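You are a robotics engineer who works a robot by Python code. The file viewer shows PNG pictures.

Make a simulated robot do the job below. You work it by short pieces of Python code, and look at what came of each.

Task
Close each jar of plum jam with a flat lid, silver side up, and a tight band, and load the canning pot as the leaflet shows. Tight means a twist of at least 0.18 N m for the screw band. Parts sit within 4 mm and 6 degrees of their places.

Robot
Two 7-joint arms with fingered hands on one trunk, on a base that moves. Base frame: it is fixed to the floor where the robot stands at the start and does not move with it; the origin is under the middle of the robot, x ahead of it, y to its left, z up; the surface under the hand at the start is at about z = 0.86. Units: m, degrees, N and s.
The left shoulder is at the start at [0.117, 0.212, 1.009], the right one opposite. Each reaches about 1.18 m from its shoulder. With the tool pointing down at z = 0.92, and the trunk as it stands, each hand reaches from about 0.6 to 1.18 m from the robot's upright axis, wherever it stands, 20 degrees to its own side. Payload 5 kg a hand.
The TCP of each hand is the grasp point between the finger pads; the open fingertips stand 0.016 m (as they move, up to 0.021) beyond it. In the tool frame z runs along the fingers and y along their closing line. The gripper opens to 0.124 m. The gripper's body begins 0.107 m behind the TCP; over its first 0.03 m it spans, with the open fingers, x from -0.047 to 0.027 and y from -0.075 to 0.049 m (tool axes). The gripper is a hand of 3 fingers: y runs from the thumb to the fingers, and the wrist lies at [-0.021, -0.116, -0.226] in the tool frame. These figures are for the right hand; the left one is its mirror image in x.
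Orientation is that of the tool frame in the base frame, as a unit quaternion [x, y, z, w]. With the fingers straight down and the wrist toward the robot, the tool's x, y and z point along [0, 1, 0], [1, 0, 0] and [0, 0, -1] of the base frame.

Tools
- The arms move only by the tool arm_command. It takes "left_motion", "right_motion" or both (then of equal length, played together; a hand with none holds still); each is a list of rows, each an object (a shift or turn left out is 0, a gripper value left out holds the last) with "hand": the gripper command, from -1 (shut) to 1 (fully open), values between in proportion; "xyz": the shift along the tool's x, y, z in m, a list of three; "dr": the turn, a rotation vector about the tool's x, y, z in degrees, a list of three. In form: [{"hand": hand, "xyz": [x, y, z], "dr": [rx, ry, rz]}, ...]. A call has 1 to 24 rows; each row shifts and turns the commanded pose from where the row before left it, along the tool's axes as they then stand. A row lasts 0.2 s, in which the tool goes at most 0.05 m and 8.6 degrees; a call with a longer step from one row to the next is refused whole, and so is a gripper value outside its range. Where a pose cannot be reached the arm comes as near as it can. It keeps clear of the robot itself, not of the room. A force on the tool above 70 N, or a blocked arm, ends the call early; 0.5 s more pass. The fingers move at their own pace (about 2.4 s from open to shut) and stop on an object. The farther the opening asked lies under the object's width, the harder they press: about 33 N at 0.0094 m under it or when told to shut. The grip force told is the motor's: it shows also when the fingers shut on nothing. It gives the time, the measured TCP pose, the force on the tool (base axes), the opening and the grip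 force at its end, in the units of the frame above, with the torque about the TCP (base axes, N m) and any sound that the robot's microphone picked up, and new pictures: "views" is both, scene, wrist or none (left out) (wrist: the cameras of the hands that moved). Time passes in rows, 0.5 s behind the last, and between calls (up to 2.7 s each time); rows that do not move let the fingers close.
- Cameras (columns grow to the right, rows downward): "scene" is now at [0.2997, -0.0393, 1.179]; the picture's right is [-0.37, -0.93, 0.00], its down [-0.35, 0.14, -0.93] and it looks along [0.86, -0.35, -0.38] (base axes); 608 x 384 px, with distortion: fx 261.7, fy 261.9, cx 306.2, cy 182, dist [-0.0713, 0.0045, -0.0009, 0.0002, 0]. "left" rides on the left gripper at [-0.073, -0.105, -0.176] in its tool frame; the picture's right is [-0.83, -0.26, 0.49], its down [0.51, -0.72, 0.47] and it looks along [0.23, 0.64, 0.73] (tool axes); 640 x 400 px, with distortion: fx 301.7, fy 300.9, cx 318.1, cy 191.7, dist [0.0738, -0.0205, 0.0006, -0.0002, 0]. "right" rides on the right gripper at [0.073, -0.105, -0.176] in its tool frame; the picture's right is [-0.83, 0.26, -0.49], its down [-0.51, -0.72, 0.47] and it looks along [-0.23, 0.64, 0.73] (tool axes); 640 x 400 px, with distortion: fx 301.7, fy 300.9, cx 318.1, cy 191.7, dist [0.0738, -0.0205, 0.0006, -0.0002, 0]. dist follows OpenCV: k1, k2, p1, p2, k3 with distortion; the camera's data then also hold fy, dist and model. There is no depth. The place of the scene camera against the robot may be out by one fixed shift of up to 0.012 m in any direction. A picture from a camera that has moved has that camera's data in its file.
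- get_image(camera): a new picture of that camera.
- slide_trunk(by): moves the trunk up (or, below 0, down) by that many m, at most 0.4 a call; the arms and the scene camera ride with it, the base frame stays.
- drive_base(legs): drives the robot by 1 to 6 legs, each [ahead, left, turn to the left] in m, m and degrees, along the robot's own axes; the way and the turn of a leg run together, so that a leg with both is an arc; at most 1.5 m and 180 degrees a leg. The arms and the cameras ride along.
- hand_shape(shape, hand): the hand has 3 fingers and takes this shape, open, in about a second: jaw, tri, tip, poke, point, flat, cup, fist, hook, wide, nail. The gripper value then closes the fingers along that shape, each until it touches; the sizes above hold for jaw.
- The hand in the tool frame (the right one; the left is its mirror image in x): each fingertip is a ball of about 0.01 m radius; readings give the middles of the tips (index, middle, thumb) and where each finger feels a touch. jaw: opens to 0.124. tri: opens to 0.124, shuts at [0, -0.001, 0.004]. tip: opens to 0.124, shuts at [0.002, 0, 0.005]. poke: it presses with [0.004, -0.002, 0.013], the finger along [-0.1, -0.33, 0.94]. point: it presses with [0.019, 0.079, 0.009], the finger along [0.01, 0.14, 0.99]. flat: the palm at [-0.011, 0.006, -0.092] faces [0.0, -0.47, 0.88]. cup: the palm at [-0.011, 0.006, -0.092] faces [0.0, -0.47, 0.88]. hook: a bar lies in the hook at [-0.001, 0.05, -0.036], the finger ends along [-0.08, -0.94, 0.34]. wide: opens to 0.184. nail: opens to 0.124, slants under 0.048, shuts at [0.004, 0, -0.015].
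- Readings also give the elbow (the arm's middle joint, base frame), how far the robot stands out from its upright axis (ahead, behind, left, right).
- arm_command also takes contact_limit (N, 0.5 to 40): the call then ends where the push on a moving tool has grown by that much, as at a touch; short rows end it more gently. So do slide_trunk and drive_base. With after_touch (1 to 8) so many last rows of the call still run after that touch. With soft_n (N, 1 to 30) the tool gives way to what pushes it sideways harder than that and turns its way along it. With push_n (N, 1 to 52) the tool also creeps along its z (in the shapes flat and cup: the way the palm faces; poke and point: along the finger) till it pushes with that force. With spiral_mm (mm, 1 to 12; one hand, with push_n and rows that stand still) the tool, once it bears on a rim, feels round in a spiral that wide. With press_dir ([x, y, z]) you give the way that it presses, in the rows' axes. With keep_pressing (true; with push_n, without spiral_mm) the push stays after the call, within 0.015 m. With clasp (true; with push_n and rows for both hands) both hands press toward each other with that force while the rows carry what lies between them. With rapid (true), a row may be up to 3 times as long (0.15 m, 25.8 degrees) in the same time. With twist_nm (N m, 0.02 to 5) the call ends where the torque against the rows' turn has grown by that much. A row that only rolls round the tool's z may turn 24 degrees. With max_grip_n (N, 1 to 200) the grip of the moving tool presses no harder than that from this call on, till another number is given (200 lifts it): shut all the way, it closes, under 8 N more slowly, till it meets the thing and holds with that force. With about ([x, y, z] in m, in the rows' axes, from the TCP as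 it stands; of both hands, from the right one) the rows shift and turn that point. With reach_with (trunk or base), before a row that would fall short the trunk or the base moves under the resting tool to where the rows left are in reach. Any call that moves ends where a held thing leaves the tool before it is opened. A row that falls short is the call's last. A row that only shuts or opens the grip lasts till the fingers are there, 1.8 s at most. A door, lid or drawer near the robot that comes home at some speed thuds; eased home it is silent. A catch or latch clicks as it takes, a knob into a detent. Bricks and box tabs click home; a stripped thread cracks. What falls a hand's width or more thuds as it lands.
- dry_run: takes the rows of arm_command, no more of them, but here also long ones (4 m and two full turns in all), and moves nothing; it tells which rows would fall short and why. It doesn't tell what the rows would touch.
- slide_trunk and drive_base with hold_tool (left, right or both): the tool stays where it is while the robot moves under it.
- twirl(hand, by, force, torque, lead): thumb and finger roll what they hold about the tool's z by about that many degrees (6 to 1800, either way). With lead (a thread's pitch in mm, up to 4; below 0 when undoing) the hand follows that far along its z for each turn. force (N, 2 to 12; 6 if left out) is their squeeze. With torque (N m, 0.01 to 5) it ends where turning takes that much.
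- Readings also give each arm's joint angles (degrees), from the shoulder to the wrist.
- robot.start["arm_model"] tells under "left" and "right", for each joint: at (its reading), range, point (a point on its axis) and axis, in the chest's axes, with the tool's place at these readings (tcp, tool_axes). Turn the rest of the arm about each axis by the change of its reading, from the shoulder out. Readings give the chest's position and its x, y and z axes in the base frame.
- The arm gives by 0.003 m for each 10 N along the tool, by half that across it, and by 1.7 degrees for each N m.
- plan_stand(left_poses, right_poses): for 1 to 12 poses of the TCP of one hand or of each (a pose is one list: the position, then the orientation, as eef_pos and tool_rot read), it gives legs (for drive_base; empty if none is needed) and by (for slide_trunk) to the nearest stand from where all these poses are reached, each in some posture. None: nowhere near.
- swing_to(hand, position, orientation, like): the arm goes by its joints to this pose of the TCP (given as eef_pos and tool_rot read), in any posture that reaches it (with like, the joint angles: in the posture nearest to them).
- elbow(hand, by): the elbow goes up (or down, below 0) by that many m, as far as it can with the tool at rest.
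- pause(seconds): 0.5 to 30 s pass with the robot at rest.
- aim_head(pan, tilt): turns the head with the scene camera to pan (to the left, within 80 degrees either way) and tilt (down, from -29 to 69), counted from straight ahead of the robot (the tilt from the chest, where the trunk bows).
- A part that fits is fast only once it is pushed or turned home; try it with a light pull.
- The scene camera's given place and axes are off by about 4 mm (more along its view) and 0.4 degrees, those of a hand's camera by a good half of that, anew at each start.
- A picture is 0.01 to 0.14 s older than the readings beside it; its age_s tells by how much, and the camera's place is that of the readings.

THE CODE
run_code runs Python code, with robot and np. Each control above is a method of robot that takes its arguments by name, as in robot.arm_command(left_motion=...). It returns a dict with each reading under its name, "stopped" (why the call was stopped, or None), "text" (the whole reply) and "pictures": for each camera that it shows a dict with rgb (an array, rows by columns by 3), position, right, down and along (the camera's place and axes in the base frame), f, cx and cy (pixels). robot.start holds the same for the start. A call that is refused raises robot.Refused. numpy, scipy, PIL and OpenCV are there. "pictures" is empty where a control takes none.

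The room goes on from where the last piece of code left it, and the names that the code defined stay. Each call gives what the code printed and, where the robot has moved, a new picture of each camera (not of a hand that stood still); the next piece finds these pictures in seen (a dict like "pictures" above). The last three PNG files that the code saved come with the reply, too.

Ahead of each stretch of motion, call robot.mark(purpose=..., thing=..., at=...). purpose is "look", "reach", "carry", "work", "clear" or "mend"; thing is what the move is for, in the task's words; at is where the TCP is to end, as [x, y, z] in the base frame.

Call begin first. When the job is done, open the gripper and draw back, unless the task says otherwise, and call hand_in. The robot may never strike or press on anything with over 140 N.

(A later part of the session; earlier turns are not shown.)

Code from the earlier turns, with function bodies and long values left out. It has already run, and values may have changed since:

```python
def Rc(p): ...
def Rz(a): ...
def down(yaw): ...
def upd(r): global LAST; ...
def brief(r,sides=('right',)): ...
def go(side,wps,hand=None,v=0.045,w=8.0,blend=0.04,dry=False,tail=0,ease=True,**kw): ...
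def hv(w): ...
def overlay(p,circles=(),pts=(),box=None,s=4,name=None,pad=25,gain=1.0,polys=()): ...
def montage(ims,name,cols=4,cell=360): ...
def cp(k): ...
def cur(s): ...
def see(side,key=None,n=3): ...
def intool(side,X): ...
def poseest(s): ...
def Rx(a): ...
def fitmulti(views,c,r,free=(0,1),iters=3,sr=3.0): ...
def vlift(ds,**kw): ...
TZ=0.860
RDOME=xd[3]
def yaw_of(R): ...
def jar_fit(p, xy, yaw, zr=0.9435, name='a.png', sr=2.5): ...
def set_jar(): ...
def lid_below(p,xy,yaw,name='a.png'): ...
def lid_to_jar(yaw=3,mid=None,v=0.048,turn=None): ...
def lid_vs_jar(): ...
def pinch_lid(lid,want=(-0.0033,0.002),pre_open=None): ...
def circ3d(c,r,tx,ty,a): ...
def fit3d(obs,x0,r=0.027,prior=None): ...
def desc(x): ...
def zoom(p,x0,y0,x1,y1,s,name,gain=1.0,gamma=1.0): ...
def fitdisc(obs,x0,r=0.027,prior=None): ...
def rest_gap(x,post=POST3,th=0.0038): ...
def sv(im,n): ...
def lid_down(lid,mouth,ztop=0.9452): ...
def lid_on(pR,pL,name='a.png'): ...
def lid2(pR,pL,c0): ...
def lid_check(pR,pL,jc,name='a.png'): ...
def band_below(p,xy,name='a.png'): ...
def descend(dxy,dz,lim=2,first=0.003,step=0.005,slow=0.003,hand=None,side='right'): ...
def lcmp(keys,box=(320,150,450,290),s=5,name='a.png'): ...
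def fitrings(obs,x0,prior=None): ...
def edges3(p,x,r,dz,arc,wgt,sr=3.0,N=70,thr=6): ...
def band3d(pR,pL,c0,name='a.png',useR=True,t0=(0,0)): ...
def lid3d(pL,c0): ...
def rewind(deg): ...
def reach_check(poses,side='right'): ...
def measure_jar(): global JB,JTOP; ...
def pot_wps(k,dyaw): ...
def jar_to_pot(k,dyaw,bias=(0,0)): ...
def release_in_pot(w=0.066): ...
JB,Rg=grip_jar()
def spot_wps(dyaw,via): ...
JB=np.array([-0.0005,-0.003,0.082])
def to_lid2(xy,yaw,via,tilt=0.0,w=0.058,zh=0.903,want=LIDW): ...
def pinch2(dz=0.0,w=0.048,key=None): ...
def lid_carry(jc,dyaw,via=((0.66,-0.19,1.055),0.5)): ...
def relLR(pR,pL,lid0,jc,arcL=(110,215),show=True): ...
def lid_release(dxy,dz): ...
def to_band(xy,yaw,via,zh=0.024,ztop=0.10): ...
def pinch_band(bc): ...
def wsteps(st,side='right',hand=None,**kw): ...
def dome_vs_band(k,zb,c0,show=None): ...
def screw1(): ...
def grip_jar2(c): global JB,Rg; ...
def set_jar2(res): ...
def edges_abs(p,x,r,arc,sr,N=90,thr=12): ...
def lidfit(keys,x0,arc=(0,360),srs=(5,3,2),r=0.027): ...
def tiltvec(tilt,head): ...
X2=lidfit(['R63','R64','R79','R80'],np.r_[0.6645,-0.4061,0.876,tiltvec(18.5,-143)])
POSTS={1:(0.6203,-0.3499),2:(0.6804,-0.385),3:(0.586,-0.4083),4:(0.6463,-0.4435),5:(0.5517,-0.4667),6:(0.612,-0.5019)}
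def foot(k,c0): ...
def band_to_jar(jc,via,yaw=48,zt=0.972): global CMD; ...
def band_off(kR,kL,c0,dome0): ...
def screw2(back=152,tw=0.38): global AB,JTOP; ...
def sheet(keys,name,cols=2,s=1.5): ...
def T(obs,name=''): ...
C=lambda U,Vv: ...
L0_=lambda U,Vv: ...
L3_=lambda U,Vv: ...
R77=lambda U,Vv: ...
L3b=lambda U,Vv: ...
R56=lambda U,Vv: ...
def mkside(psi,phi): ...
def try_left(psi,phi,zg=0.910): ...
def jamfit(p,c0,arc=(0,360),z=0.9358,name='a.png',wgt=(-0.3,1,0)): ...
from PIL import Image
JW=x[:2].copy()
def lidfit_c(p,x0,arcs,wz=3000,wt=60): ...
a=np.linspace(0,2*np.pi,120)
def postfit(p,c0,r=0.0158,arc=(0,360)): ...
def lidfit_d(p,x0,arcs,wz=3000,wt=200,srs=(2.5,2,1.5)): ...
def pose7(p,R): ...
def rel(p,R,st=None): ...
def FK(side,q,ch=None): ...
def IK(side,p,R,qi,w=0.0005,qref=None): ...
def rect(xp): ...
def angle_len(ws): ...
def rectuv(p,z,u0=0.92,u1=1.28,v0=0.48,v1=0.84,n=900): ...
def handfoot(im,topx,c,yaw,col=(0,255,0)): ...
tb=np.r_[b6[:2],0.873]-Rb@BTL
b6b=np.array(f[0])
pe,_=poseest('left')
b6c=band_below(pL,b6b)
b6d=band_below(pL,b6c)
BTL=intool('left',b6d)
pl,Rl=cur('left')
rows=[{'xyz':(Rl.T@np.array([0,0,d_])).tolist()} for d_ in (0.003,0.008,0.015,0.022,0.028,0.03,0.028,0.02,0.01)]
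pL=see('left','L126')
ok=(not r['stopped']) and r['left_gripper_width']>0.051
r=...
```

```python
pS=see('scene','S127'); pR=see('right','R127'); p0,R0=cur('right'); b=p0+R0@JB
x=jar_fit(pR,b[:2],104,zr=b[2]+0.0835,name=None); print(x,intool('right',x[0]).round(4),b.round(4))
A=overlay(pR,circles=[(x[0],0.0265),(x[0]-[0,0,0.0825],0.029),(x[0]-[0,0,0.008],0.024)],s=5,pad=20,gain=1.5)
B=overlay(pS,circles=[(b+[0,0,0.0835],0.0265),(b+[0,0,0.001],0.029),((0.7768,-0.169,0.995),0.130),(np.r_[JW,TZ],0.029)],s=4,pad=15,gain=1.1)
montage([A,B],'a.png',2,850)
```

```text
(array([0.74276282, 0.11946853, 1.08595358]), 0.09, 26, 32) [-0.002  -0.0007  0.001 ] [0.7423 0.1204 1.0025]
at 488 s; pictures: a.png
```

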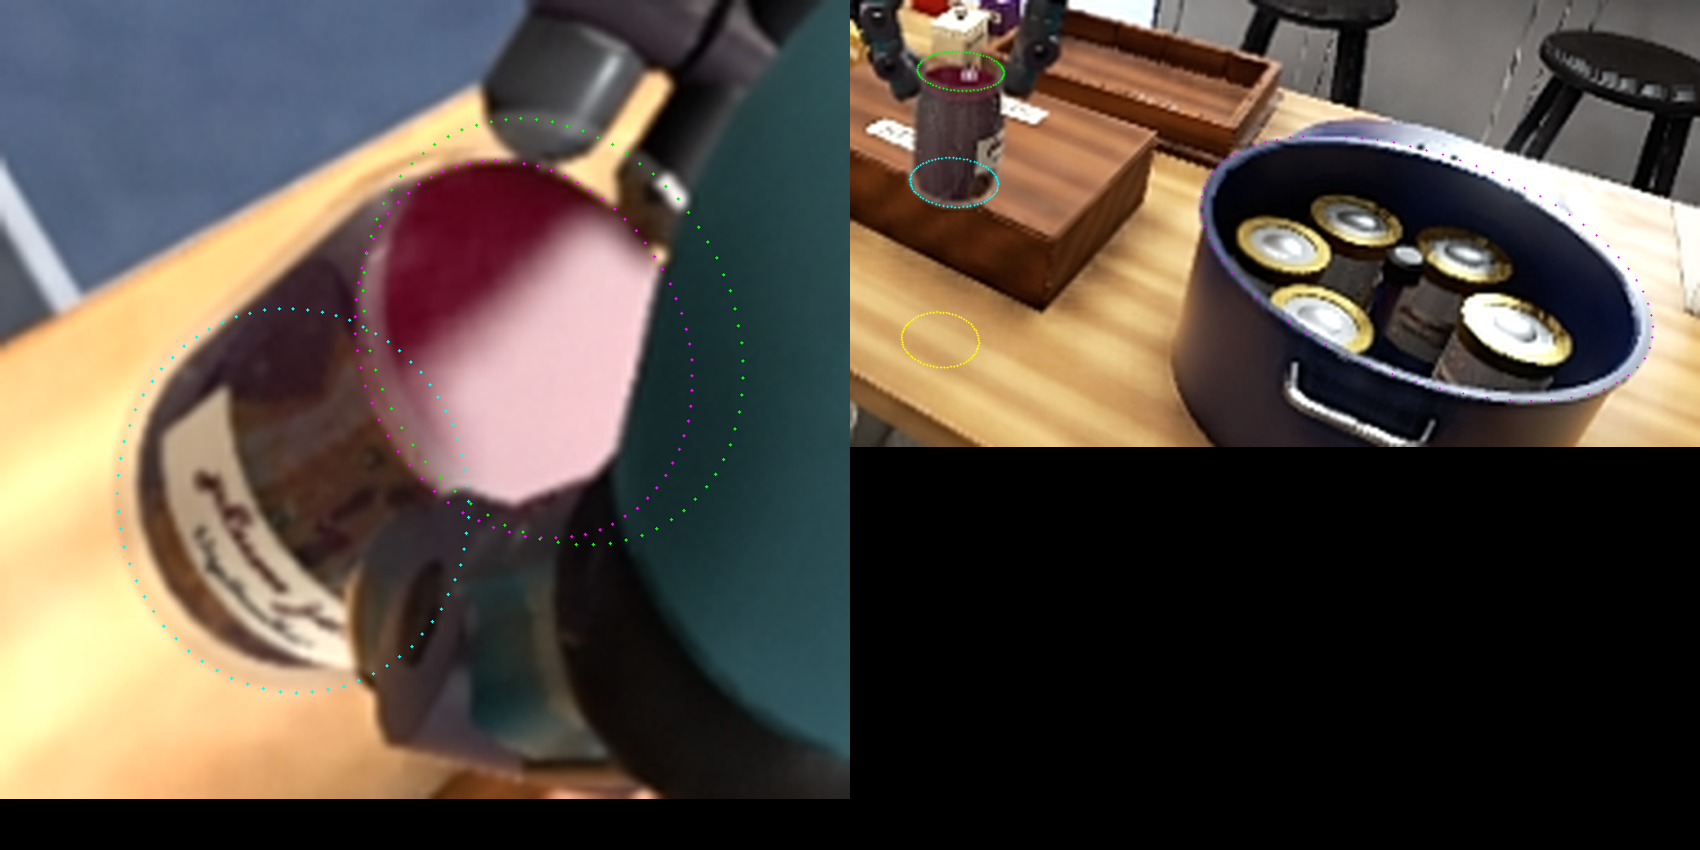

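```python
JW=np.array([0.741,0.1245]); p0,R0=cur('right'); R=Rz(112-79.8)@Rg; t=np.r_[JW,TZ+0.009]-R@JB
robot.mark(purpose='carry',thing='jar of plum jam',at=(t-[0,0,0.009]).tolist())
r=go('right',[(t+[0,0,0.06],R),(t,R)],v=0.03,blend=0.02); brief(r)
p0,R0=poseest('right'); b=p0+R0@JB; res=t-p0; print(b.round(4),res.round(4))
r=descend(JW-b[:2]-0.7*res[:2],b[2]-TZ+0.7*res[2]+0.005,lim=3,first=0.002,slow=0.008)
p0,R0=poseest('right'); b=p0+R0@JB; print('bottom',b.round(4))
```

```text
t 489.6 stopped: None
  right [0.7402 0.1236 0.9511] yaw 112.1 tilt 0.2 F [1.0, -0.2, -3.1] T [0.0, 0.02, 0.01] w 0.0447 gf 11.4
     tips [[0.0089, 0.0316, 0.0049], [-0.0152, 0.0302, 0.0057], [0.0012, -0.0362, 0.0021]] q [141.5, 18.5, -115.7, 86.6, -33.9, 53.1, 111.9] elb [0.566, -0.3311, 1.295]
  | left_touch: [[-0.006, 0.0282, 0.0056], [0.0139, 0.0291, 0.0055], [0.0013, -0.0289, 0.0037]]
  | right_touch: [[0.0073, 0.0234, 0.0053], [-0.0115, 0.0233, 0.0059], [0.0019, -0.0274, 0.0032]]
  | right joints allow a turn about the tool's z of: [50.0, -310.0]
[0.7415 0.1247 0.8669] [-0.0009 -0.0001  0.0021]
t 491.0 stopped: stopped in row 5 (right hand): the force on the tool changed by as much as was asked; the commanded pose now lies on the row's line, as far along as the tool got
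  right [0.7415 0.1242 0.9428] yaw 112.0 tilt 0.2 F [-0.4, 0.2, -1.8] T [0.01, 0.0, 0.03] w 0.045 gf 11.8
     tips [[0.0089, 0.0316, 0.0049], [-0.0152, 0.0302, 0.0057], [0.0012, -0.0362, 0.0021]] q [140.9, 18.3, -115.9, 86.4, -34.2, 52.7, 111.6] elb [0.5713, -0.3321, 1.2911]
  | left_touch: [[-0.0065, 0.0273, 0.0056], [0.0139, 0.0286, 0.0054], [0.0, -0.0302, 0.0041]]
  | right_touch: [[0.0072, 0.0234, 0.0046], [-0.0121, 0.0229, 0.0052], [0.0025, -0.0281, 0.0043]]
  | right joints allow a turn about the tool's z of: [50.0, -310.0]
  | stopped in row 5 (right hand): the force on the tool changed by as much as was asked; the commanded pose now lies on the row's line, as far along as the tool got
bottom [0.7432 0.1252 0.8585]
at 491 s; pictures: scene, right
```

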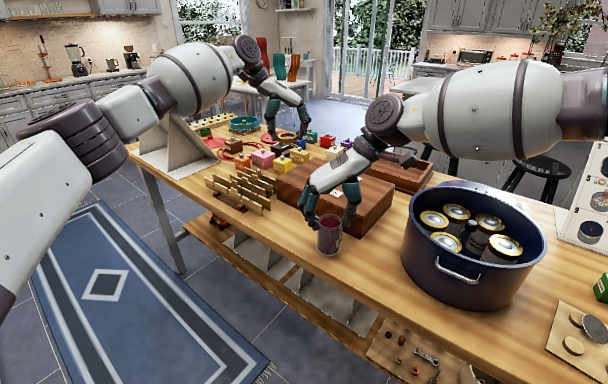

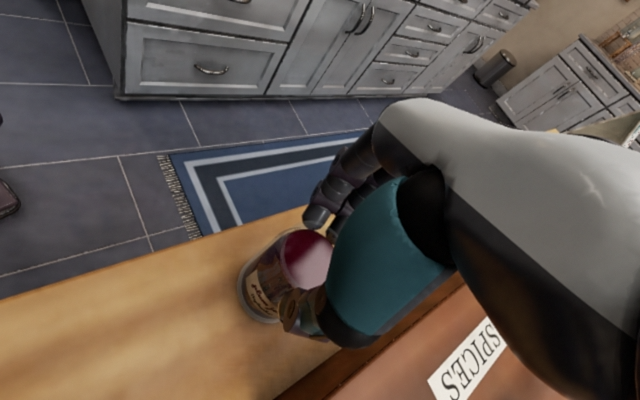

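```python
robot.mark(purpose='clear',thing='jar of plum jam',at=[0.7415,0.1242,1.05])
r=upd(robot.arm_command(right_motion=[{'hand':hv(0.062),'xyz':[0,0,0.0004]}])); brief(r)
p=see('right','R128'); x=jar_fit(p,(0.743,0.125),112,name='b.png'); print(x); J6=x[0][:2].copy(); JW=J6.copy()
r=to_lid2(X2[:2],138,[((0.68,-0.10,1.06),0.4),((0.655,-0.33,1.05),0.9)],tilt=-0.7,w=0.060,zh=0.905,want=np.array([-0.0045,0,0.003]))
p=see('right','R129')
overlay(p,polys=[circ3d(X2[:3],0.027,X2[3],X2[4],a),circ3d(X2[:3],RDOME,X2[3],X2[4],a)],circles=[(np.r_[POSTS[k],0.8755],0.0158) for k in (1,3,4)],s=4,pad=15,gain=1.3,name='a.png')
```

```text
t 492.4 stopped: None
  right [0.7414 0.1242 0.9428] yaw 112.0 tilt 0.2 F [-0.9, 0.1, -0.4] T [0.02, -0.03, -0.03] w 0.0615 gf 0.1
     tips [[0.0077, 0.0411, 0.005], [-0.0161, 0.0398, 0.0054], [0.0, -0.0434, 0.0037]] q [140.8, 18.3, -115.9, 86.4, -34.2, 52.7, 111.6] elb [0.5723, -0.334, 1.2933]
  | left_touch: [[-0.006, 0.0287, 0.0052], [0.0133, 0.0293, 0.0048], [0.0002, -0.0298, 0.0036]]
  | right joints allow a turn about the tool's z of: [50.0, -310.0]
(array([0.74362083, 0.12364202, 0.9435    ]), 0.11, 36, 41)
17 rows
every row is in reach
right fingertips at the last pose, as now bent (base frame): [[0.626, -0.387, 0.903], [0.642, -0.37, 0.903], [0.693, -0.437, 0.903]]
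t 496.3 stopped: None
  right [ 0.664  -0.4067  0.9101] yaw 138.2 tilt 0.5 F [0.0, -0.2, 0.7] T [0.0, 0.01, 0.03] w 0.0611 gf 0.0
     tips [[0.0081, 0.0405, 0.0046], [-0.0161, 0.0398, 0.0054], [0.0006, -0.0409, 0.0036]] q [140.2, 63.5, -117.5, 91.8, -48.2, 94.0, 65.5] elb [0.3589, -0.6247, 1.2178]
  | left_touch: [[-0.0056, 0.0277, 0.0048], [0.0131, 0.0287, 0.0041], [0.0002, -0.0302, 0.004]]
  | right joints allow a turn about the tool's z of: [100.0, -240.0]
at 496 s; pictures: scene, right, b.png, a.png
```

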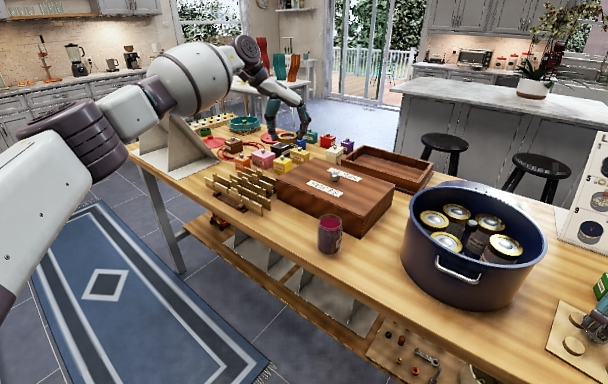

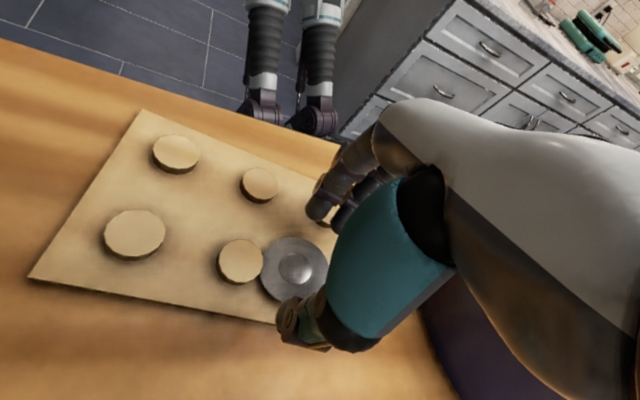

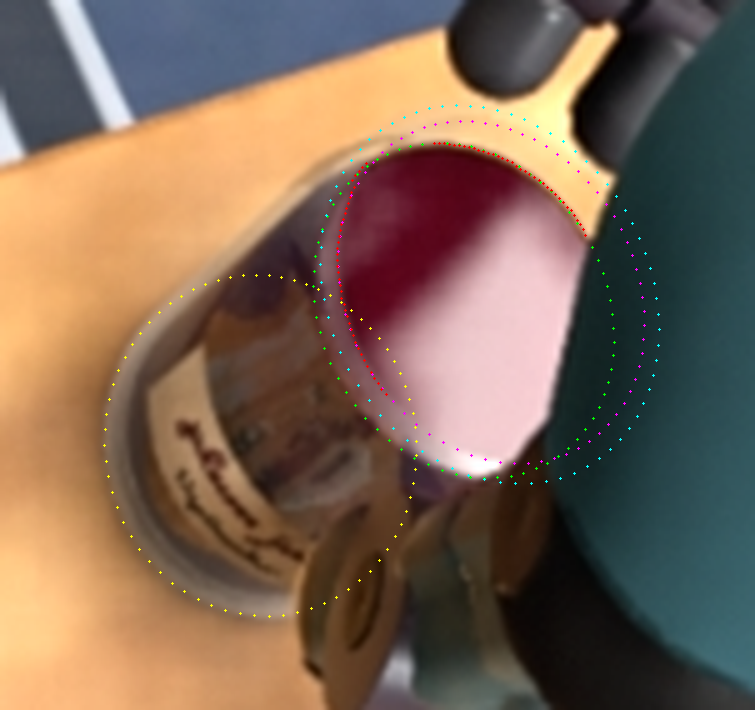

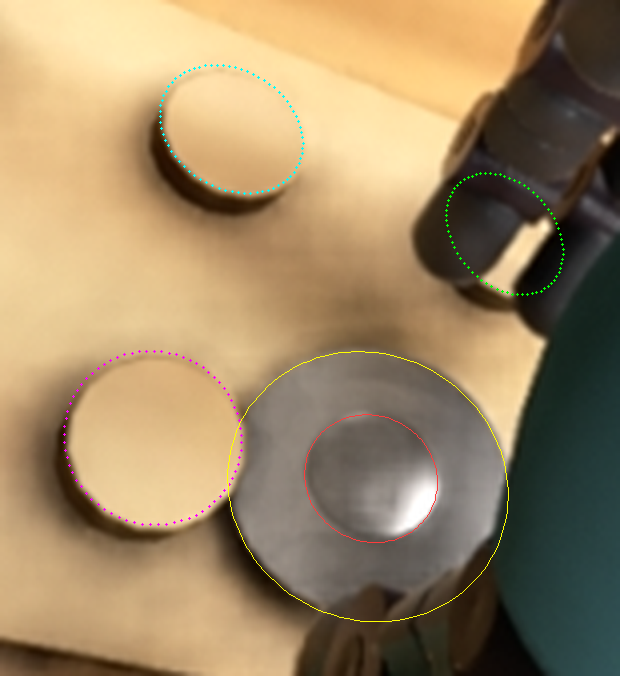

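```python
p=cp('R129')
x0=X2.copy(); x0[2]=0.876
x,pts=lidfit_d(p,x0,[(90,205),(265,320)],srs=(3,2,1.5))
p4=postfit(p,np.array(POSTS[4])); p3=postfit(p,np.array(POSTS[3]))
P2=np.array(POSTS[2])+(p4[:2]-POSTS[4])
overlay(p,polys=[circ3d(x[:3],0.027,x[3],x[4],a),circ3d(x[:3],RDOME,x[3],x[4],a)],circles=[(p4,0.0158),(np.r_[P2,0.8755],0.0158)],pts=list(pts),s=7,pad=15,gain=1.3,name='a.png')
pe,R0=poseest('right'); cmd=np.r_[X2[:2],0.8793]-(down(138)@Rx(-0.7))@np.array([-0.0045,0,0.003]); cmd[2]=0.905
print('lid in tool',intool('right',x[:3]).round(4),'post2',intool('right',np.r_[P2,0.8755]).round(4),'post1',intool('right',np.r_[np.array(POSTS[1])+(p3[:2]-POSTS[3]),0.8755]).round(4),'post4',intool('right',p4).round(4))
print('res',(cmd-pe).round(4),'in tool',(R0.T@(cmd-pe)).round(4),cur('right')[0])
```

```text
78 0.2 ('centre', array([ 0.664 , -0.4049,  0.876 ]), 'tilt 15.5 downhill heading -136.9', 'low z 0.8688 high z 0.8832')
post [ 0.6475 -0.4432  0.8753] 0.62 70 off [0.0012 0.0003]
post [ 0.5876 -0.408   0.8754] 0.64 56 off [0.0016 0.0003]
lid in tool [-0.0007  0.0007  0.0326] post2 [-0.0275  0.0011  0.033 ] post1 [-0.0138  0.0689  0.0336] post4 [ 0.0388 -0.0126  0.0333]
res [-0.0022 -0.0035 -0.0043] in tool [ 0.0041 -0.0007  0.0044] [ 0.66435242 -0.40598865  0.90859555]
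at 496 s; pictures: a.png
```

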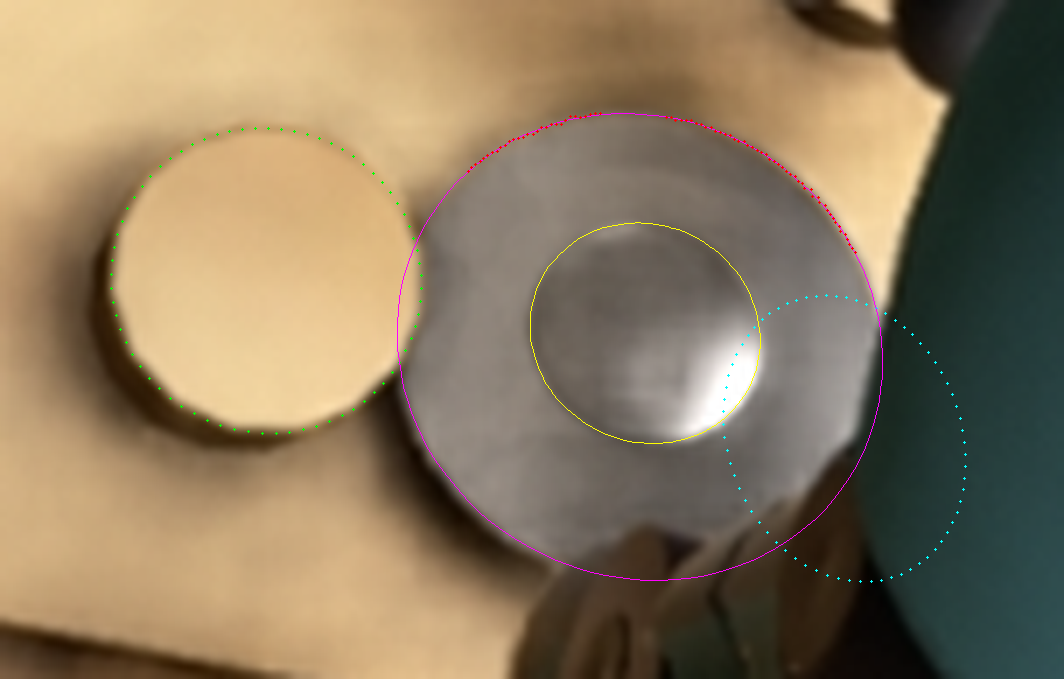

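```python
pe,R0=poseest('right')
robot.mark(purpose='mend',thing='flat lid that leans on its post',at=[float(pe[0])-0.003,float(pe[1])-0.003,0.882])
r=descend(R0[:2,0]*0.0013+R0[:2,1]*0.0002,0.0255,lim=1.5,slow=0.006)
p=see('right','R130'); p4=postfit(p,p4); x0=x.copy(); 
x,pts=lidfit_d(p,x0,[(120,205),(265,320)],srs=(2.5,2,1.5)); P2=np.array(POSTS[2])+(p4[:2]-POSTS[4])
overlay(p,polys=[circ3d(x[:3],0.027,x[3],x[4],a),circ3d(x[:3],RDOME,x[3],x[4],a)],circles=[(p4,0.0158),(np.r_[P2,0.8755],0.0158)],pts=list(pts),s=6,pad=25,gain=1.3,name='a.png')
print('lid in tool',intool('right',x[:3]).round(4),'post2',intool('right',np.r_[P2,0.8755]).round(4),cur('right')[0])
```

```text
t 498.7 stopped: stopped in row 8 (right hand): the force on the tool changed by as much as was asked; the commanded pose now lies on the row's line, as far along as the tool got
  right [ 0.6612 -0.4099  0.8817] yaw 138.1 tilt 0.5 F [-0.8, 0.3, 0.2] T [0.05, -0.01, 0.01] w 0.0608 gf 0.0
     tips [[0.0081, 0.0405, 0.0046], [-0.016, 0.0388, 0.0054], [0.0006, -0.0409, 0.0036]] q [138.0, 63.8, -117.6, 91.9, -49.4, 92.2, 64.2] elb [0.359, -0.6255, 1.2062]
  | left_touch: [[-0.0065, 0.0284, 0.0051], [0.0137, 0.0289, 0.0047], [0.0001, -0.0302, 0.0042]]
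  | right joints allow a turn about the tool's z of: [100.0, -240.0]
  | stopped in row 8 (right hand): the force on the tool changed by as much as was asked; the commanded pose now lies on the row's line, as far along as the tool got
post [ 0.6495 -0.4435  0.8749] 0.68 70 off [ 0.0019 -0.0003]
63 0.2 ('centre', array([ 0.6659, -0.405 ,  0.876 ]), 'tilt 15.5 downhill heading -137.1', 'low z 0.8687 high z 0.8832')
lid in tool [-0.0057  0.0011  0.006 ] post2 [-0.0323  0.0012  0.0063] [ 0.66296561 -0.40994305  0.88198389]
at 499 s; pictures: scene, right, a.png
```

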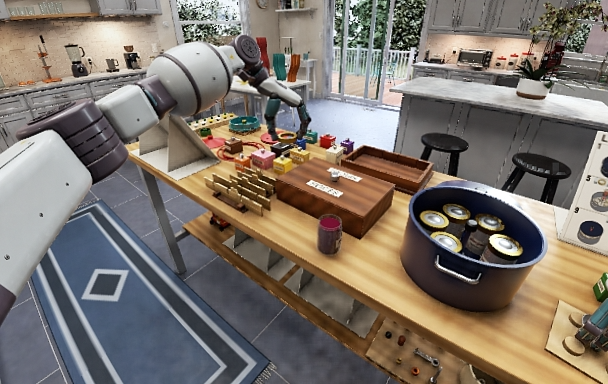

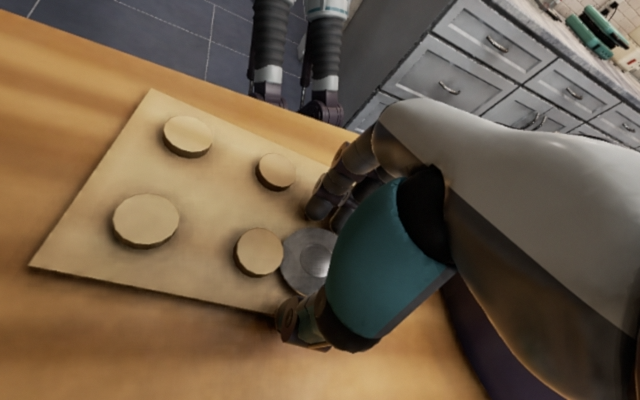

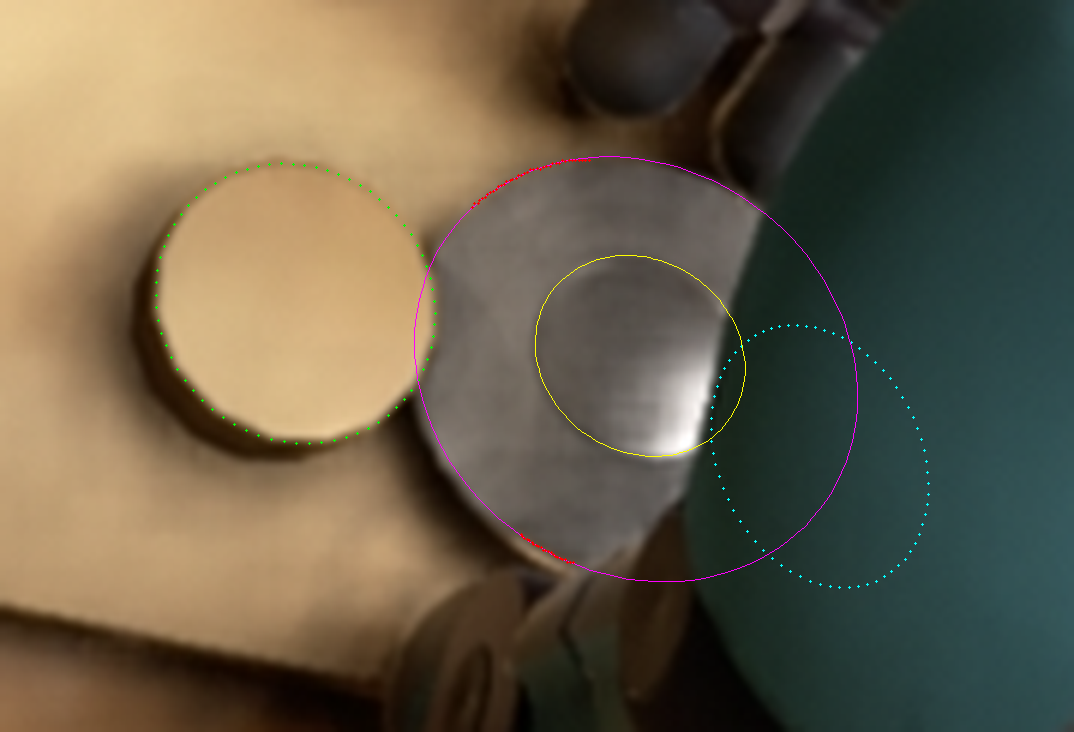

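```python
r=upd(robot.arm_command(right_motion=[{'hand':hv(0.047),'xyz':[-0.0004,0.0003,-0.0002]},{'xyz':[0,0,0]},{'xyz':[0,0,0]},{'xyz':[0,0,0]}],max_grip_n=1)); brief(r)
p=see('right','R131'); p4=postfit(p,p4); P2=np.array(POSTS[2])+(p4[:2]-POSTS[4])
overlay(p,polys=[circ3d(x[:3],0.027,x[3],x[4],a),circ3d(x[:3],RDOME,x[3],x[4],a)],circles=[(p4,0.0158)],s=6,pad=25,gain=1.3,name='a.png')
print('post2',intool('right',np.r_[P2,0.8755]).round(4))
```

```text
t 500.1 stopped: None
  right [ 0.6609 -0.4094  0.8828] yaw 138.0 tilt 0.5 F [-0.3, -1.0, 0.2] T [-0.01, 0.02, 0.05] w 0.0487 gf 0.7
     tips [[0.0079, 0.033, 0.004], [-0.0156, 0.0338, 0.005], [-0.0001, -0.0361, 0.0031]] q [138.0, 63.8, -117.6, 92.0, -49.4, 92.1, 64.4] elb [0.3596, -0.6254, 1.207]
  | left_mean force: [-0.12, -0.04, -0.3]
  | left_touch: [[-0.0058, 0.0281, 0.0048], [0.0136, 0.0284, 0.0048], [-0.0003, -0.0302, 0.0044]]
  | right_mean force: [0.29, -0.01, 0.65]
  | right_touch: [-, [-0.0118, 0.0263, 0.0058], [0.0044, -0.0382, 0.014]]
  | right joints allow a turn about the tool's z of: [100.0, -240.0]
post [ 0.6477 -0.4432  0.875 ] 0.6 70 off [-0.0017  0.0004]
post2 [-0.0317  0.0006  0.0069]
at 500 s; pictures: scene, right, a.png
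```

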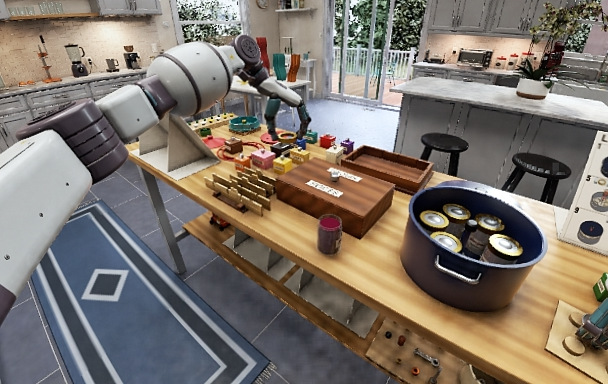

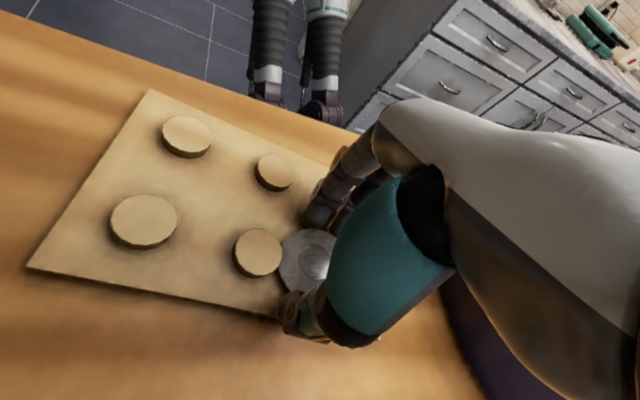

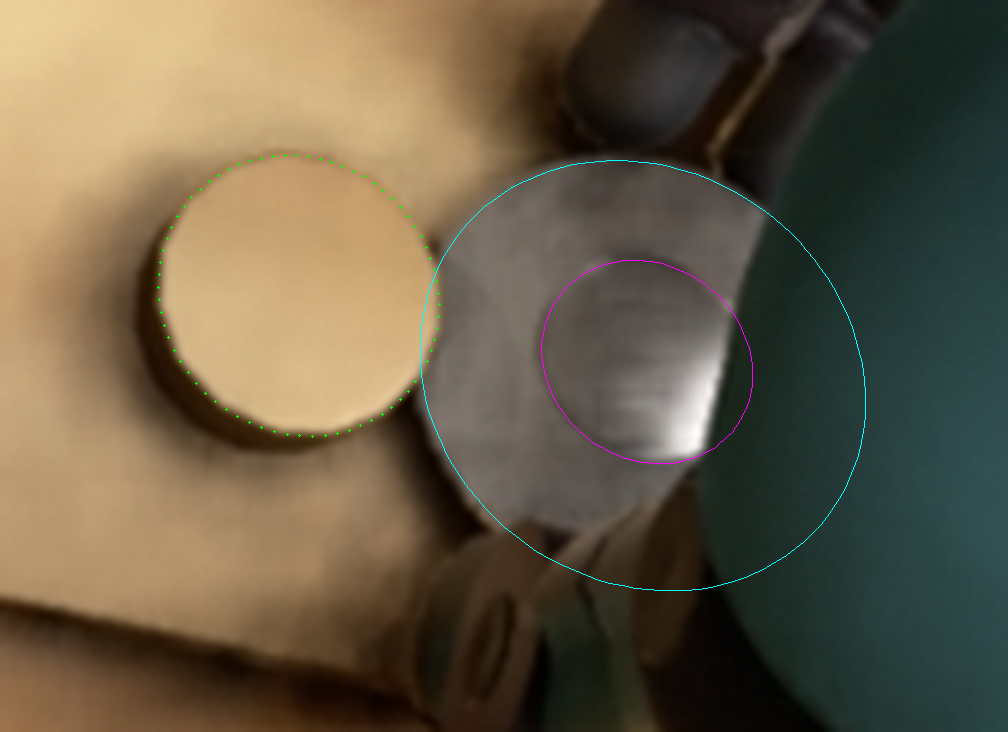

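```python
p0,R0=cur('right')
robot.mark(purpose='mend',thing='flat lid, back onto its post',at=(p0+R0@np.array([-0.0265,0,0])+[0,0,0.004]).tolist())
r=upd(robot.arm_command(right_motion=[{'xyz':[0,0,-0.001]}])); brief(r)
```

```text
t 500.6 stopped: None
  right [ 0.6602 -0.4095  0.884 ] yaw 138.2 tilt 0.5 F [-0.7, 0.3, -0.6] T [-0.01, 0.04, -0.01] w 0.0477 gf 1.2
     tips [[0.0079, 0.033, 0.004], [-0.0156, 0.0338, 0.005], [0.0002, -0.0368, 0.0044]] q [138.1, 63.8, -117.5, 92.0, -49.4, 92.2, 64.4] elb [0.3596, -0.6254, 1.207]
  | left_touch: [[-0.0058, 0.028, 0.0052], [0.0139, 0.0289, 0.0051], [-0.0007, -0.0296, 0.0041]]
  | right_touch: [-, [-0.011, 0.026, 0.0055], [-0.0015, -0.0274, 0.0078]]
  | right joints allow a turn about the tool's z of: [100.0, -240.0]
at 501 s; pictures: scene
```

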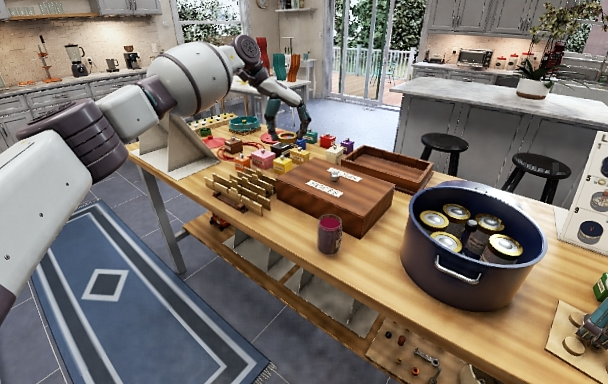

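```python
D=np.array([-0.0262,0.0003,0.0])
fr=[0.05,0.12,0.17,0.18,0.18,0.15,0.10,0.05]; up=[0.0003,0.0006,0.0007,0.0006,0.0003,0,0,0]
rows=[{'xyz':(D*f+[0,0,-u]).tolist()} for f,u in zip(fr,up)]
r=upd(robot.arm_command(right_motion=rows)); brief(r)
p=see('right','R132'); p4=postfit(p,p4); P2=np.array(POSTS[2])+(p4[:2]-POSTS[4]); p0,R0=cur('right')
overlay(p,circles=[(p0+R0@np.array([-0.0037,0,0.006]),0.027),(p4,0.0158),(np.r_[P2,0.8755],0.0158)],s=5,pad=25,gain=1.2,name='a.png'); print('post2',intool('right',np.r_[P2,0.8755]).round(4))
```

```text
t 502.5 stopped: None
  right [ 0.6778 -0.3903  0.888 ] yaw 138.0 tilt 0.5 F [-1.0, -0.5, 0.4] T [-0.03, 0.01, -0.01] w 0.0472 gf 0.0
     tips [[0.0079, 0.033, 0.004], [-0.0165, 0.0331, 0.0045], [0.0002, -0.0368, 0.0044]] q [137.2, 61.1, -116.6, 90.4, -48.4, 91.8, 65.4] elb [0.3806, -0.614, 1.2114]
  | left_touch: [[-0.0051, 0.0276, 0.0054], [0.0136, 0.029, 0.0053], [0.0016, -0.03, 0.0034]]
  | right_touch: [[0.0049, 0.0255, 0.0075], [-0.0117, 0.025, 0.0058], [0.0003, -0.0266, 0.0062]]
  | right joints allow a turn about the tool's z of: [100.0, -250.0]
post [ 0.6475 -0.4426  0.8723] 1.97 70 off [-0.0003  0.0006]
post2 [-0.0057  0.0012  0.0112]
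at 503 s; pictures: scene, right, a.png
```

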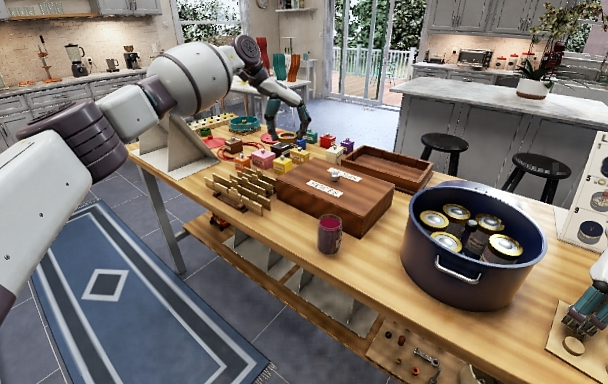

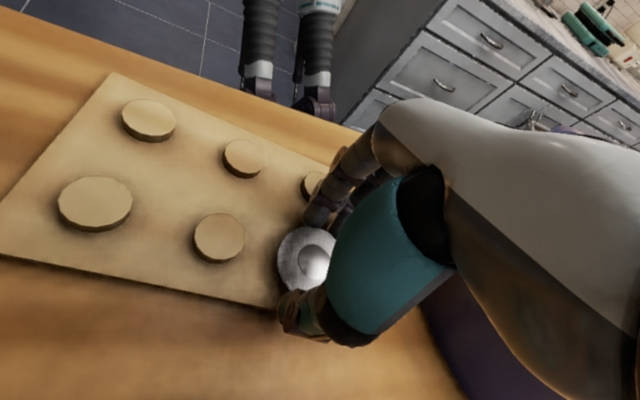

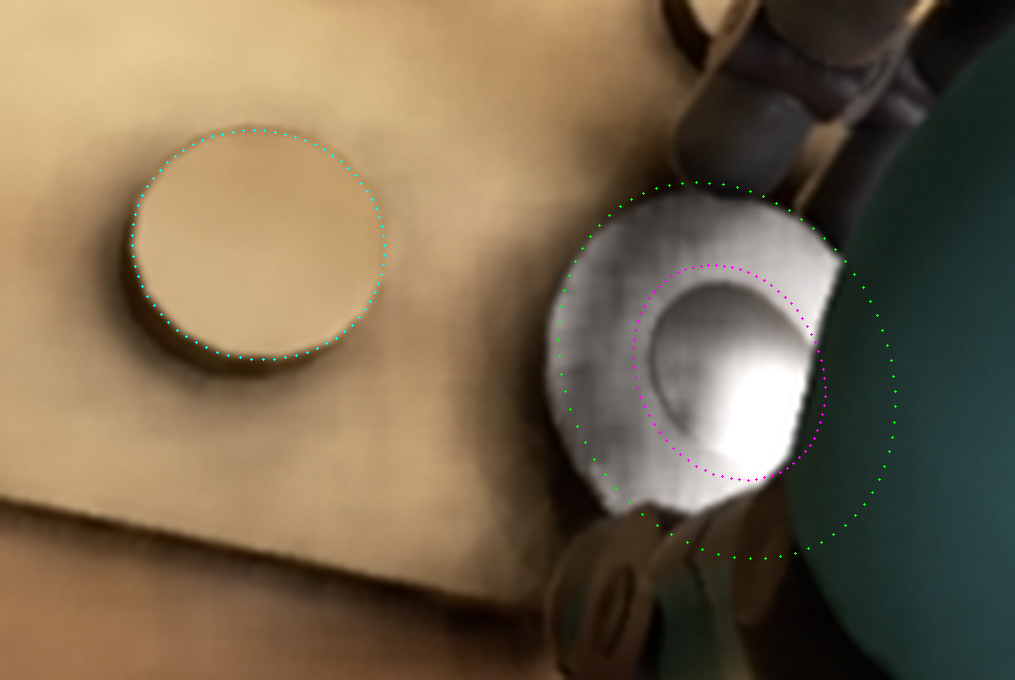

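```python
pe,R0=poseest('right'); print(pe)
robot.mark(purpose='reach',thing='flat lid',at=[float(pe[0]),float(pe[1]),0.8826])
rows=[{'xyz':[0,0,0.0008]},{'hand':hv(0.056)},{'xyz':[0.0003,0,0.0018]},{'xyz':[0,0,0.0011]},{'xyz':[0,0,0.0006]}]
r=upd(robot.arm_command(right_motion=rows,contact_limit=1.5)); brief(r)
p=see('right','R133'); p0,R0=cur('right'); x=lid_below(p,(p0+R0@np.array([-0.003,0,0]))[:2],138); print(intool('right',x).round(4),p0)
```

```text
[ 0.67828143 -0.38969614  0.88734857]
t 504.5 stopped: None
  right [ 0.6784 -0.3885  0.8824] yaw 137.9 tilt 0.5 F [0.3, -0.2, 0.4] T [0.03, -0.01, 0.01] w 0.0541 gf 0.1
     tips [[0.0078, 0.0382, 0.0044], [-0.0162, 0.0381, 0.0047], [-0.0009, -0.039, 0.0036]] q [136.8, 61.1, -116.5, 90.3, -48.6, 91.5, 65.1] elb [0.3813, -0.6148, 1.211]
  | left_touch: [[-0.0047, 0.0277, 0.0056], [0.014, 0.0283, 0.0048], [0.0011, -0.0298, 0.0045]]
  | right_touch: [-, [-0.0107, 0.0365, 0.0166], -]
  | right joints allow a turn about the tool's z of: [100.0, -250.0]
lid [ 0.6813 -0.3855] 0.26 dome [ 0.6814 -0.3856] 0.25
[-0.0051  0.0007  0.0046] [ 0.67844029 -0.38980243  0.88387731]
at 505 s; pictures: scene, right, a.png
```

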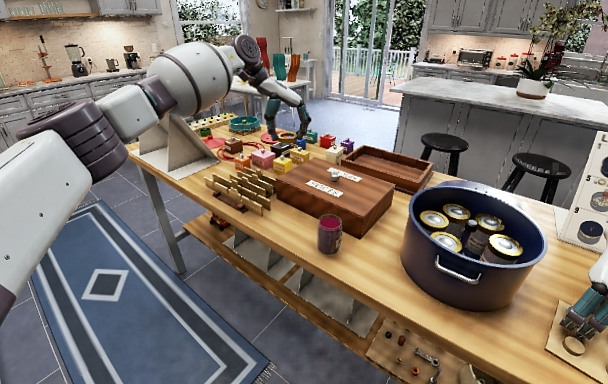

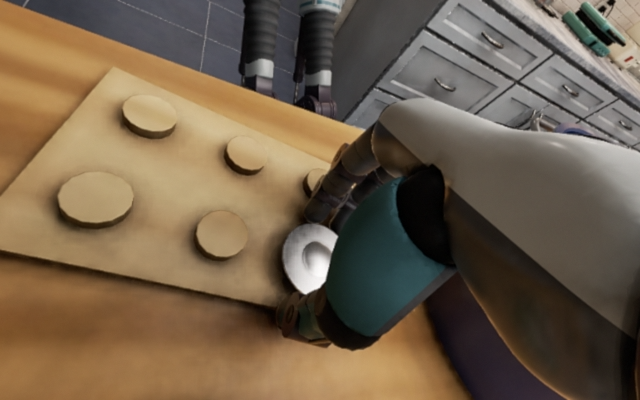

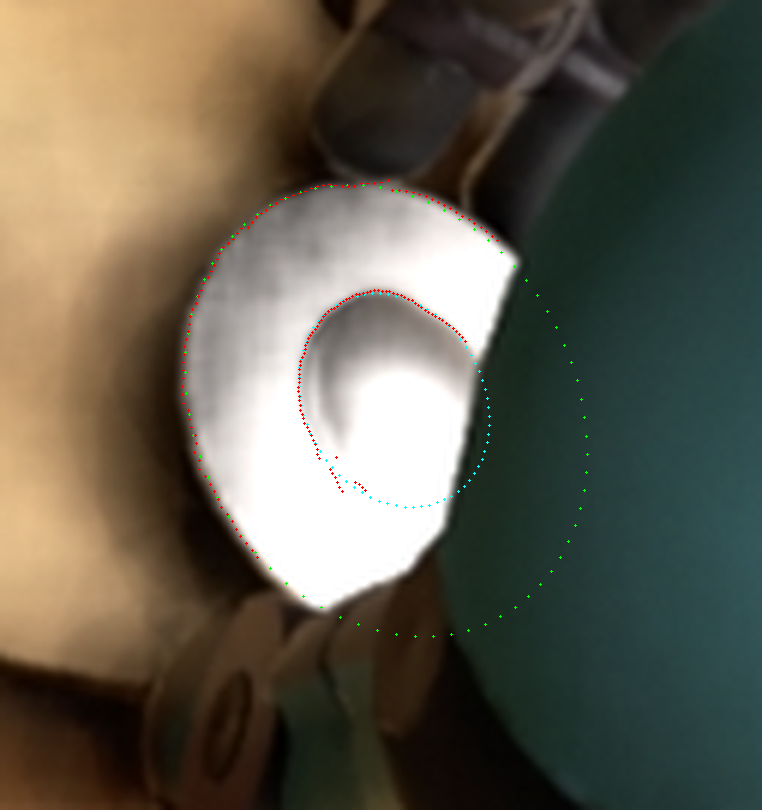

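```python
rows=[{'hand':hv(0.0465),'xyz':[-0.0005,0,0.0]},{'xyz':[0,0,0]},{'xyz':[0,0,0]},{'xyz':[0,0,0]}]
r=upd(robot.arm_command(right_motion=rows,max_grip_n=2)); brief(r)
if r['right_gripper_force']>1.3 and r['right_gripper_width']>0.0485:
    robot.mark(purpose='carry',thing='flat lid',at=[float(JW[0]),float(JW[1]),0.95])
    r=vlift([0.0008,0.001]); brief(r)
p=see('right','R134'); p0,R0=cur('right'); xl,El,m=fitmulti([(p,dict(arc=(138-12,138+150),wgt=(-1,-1,-1)))],p0+R0@np.array([-0.0042,0.0003,0.0025]),0.027); print(intool('right',xl[:3]).round(4),m)
zoom(p,250,200,370,330,7,'a.png',1.0,0.9)
```

```text
t 505.7 stopped: None
  right [ 0.6784 -0.3885  0.8823] yaw 137.9 tilt 0.3 F [0.4, 0.3, -0.1] T [-0.02, 0.0, 0.03] w 0.0502 gf 1.9
     tips [[0.0082, 0.0351, 0.0046], [-0.016, 0.0354, 0.0047], [0.0019, -0.0352, 0.0034]] q [136.8, 61.1, -116.6, 90.3, -48.6, 91.5, 65.1] elb [0.3813, -0.6148, 1.211]
  | left_mean force: [0.26, 0.51, 0.05]
  | left_touch: [[-0.006, 0.0274, 0.0047], [0.0139, 0.0294, 0.0047], [-0.0004, -0.0301, 0.0047]]
  | right_mean force: [0.36, 0.07, -0.13]
  | right_touch: [[0.0055, 0.0276, 0.0045], [-0.0114, 0.0267, 0.0031], [-0.0001, -0.0249, 0.0029]]
  | right joints allow a turn about the tool's z of: [100.0, -250.0]
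t 506.4 stopped: None
  right [ 0.6778 -0.3893  0.8823] yaw 137.9 tilt 0.3 F [0.7, 0.5, 0.5] T [0.01, -0.01, -0.03] w 0.0502 gf 2.0
     tips [[0.0082, 0.0351, 0.0046], [-0.016, 0.0354, 0.0047], [0.0019, -0.0352, 0.0034]] q [136.9, 61.1, -116.5, 90.4, -48.6, 91.5, 65.2] elb [0.3813, -0.6148, 1.211]
  | left_touch: [[-0.0052, 0.0274, 0.0047], [0.0147, 0.0285, 0.0047], [-0.0005, -0.0298, 0.0042]]
  | right_touch: [[0.0051, 0.0262, 0.0041], [-0.0121, 0.0272, 0.0032], [-0.0001, -0.0247, 0.0024]]
  | right joints allow a turn about the tool's z of: [100.0, -250.0]
[-0.0044  0.0002  0.0025] 0.26314641495896085
at 506 s; pictures: scene, right, a.png
```

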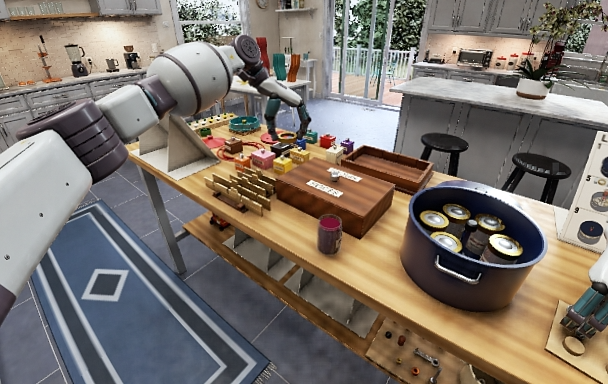

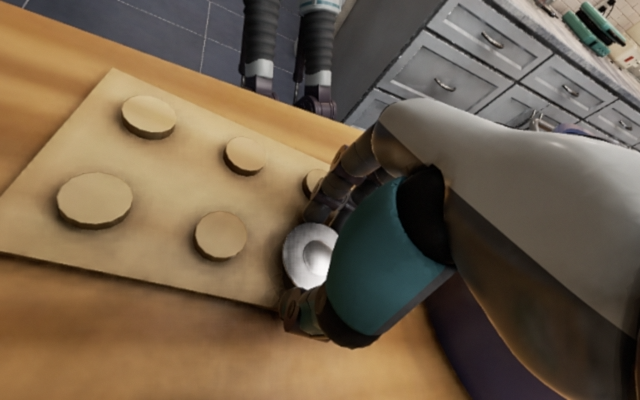

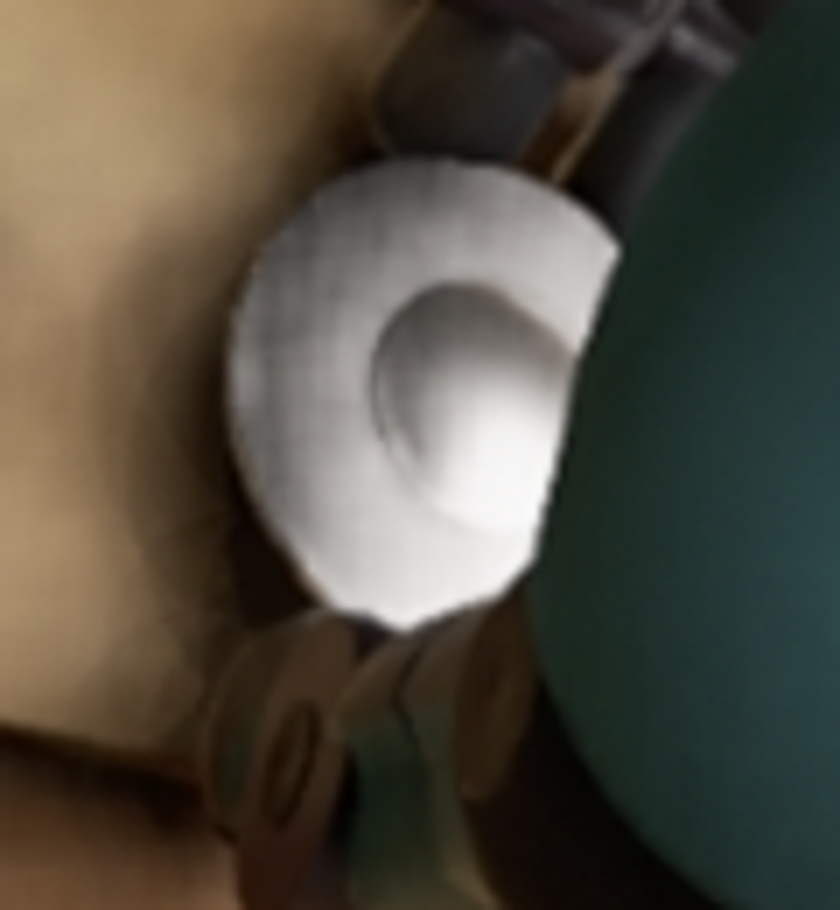

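```python
LIDT=np.array([-0.0043,0.0002,0.0025])
r=vlift([0.002,0.005,0.008])
JW=np.array([0.7420,0.1245])
if r['right_gripper_force']>1 and r['right_gripper_width']>0.048:
    r=lid_carry(JW,132)
    def lid_vs_jar2(key):
        p=see('right',key); pr,Rr=cur('right'); yw=yaw_of(Rr); dz=pr[2]-poseest('right')[0][2]
        xl,El,m=fitmulti([(p,dict(arc=(yw-12,yw+150),wgt=(-1,-1,-1)))],pr+Rr@LIDT,0.027); lt=intool('right',xl[:3])
        xi,Ei,mi=fitmulti([(p,dict(arc=(yw+50,yw+172),wgt=(0.2,1,1)))],(*JW,0.9435+dz),0.024,sr=5)
        print('lid',xl[:3].round(4),round(m,2),'in tool',lt.round(4),'| mouth',xi[:3].round(4),round(mi,2),len(Ei[0]),'lid-mouth',(xl-xi)[:2].round(4))
        A=overlay(p,[(xl[:3],0.027),(xi[:3],0.024),((*xi[:2],0.861),0.029)],np.r_[El[0],Ei[0]],s=6,pad=10,gain=1.4)
        ps=see('scene','S'+key[1:],n=5)
        B=overlay(ps,[(xl[:3],0.027),(xi[:3],0.0265),((*xi[:2],0.861),0.029)],s=10,pad=10,gain=1.1); montage([A,B],'a.png',2,780)
        return xl[:3],xi[:3]
    xl,xi=lid_vs_jar2('R135'); f_=foot('R135',xi)
    print('res',(np.r_[JW,0.972]-cur('right')[1]@LIDT-poseest('right')[0]).round(4))
else: brief(r)
```

```text
22 rows
every row is in reach
right fingertips at the last pose, as now bent (base frame): [[0.752, 0.09, 0.969], [0.728, 0.09, 0.97], [0.745, 0.16, 0.971]]
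t 512.8 stopped: None
  right [0.7445 0.1247 0.9733] yaw -90.0 tilt 0.2 F [0.3, 0.3, -0.7] T [-0.02, 0.04, 0.01] w 0.0502 gf 2.0
     tips [[0.0079, 0.0338, 0.0056], [-0.016, 0.0354, 0.0047], [0.0019, -0.0352, 0.0034]] q [142.5, -1.8, -111.5, 79.9, -75.0, 109.0, -15.9] elb [0.5763, -0.1606, 1.3122]
  | left_touch: [[-0.006, 0.0285, 0.006], [0.0143, 0.0285, 0.0047], [0.001, -0.03, 0.0041]]
  | right_touch: [[0.006, 0.026, 0.0044], [-0.0124, 0.0272, 0.0034], [-0.0005, -0.0253, 0.0027]]
  | right joints allow a turn about the tool's z of: [210.0, -150.0]
lid [0.7405 0.123  0.9727] 0.13 in tool [-0.0041  0.0002  0.0025] | mouth [0.7417 0.1226 0.9444] 0.12 87 lid-mouth [-0.0012  0.0004]
R135 foot [0.7408 0.1232] 0.21 70 lid-foot [-0.0006 -0.0002]
res [0.0018 0.0007 0.0003]
at 513 s; pictures: scene, right, a.png
```

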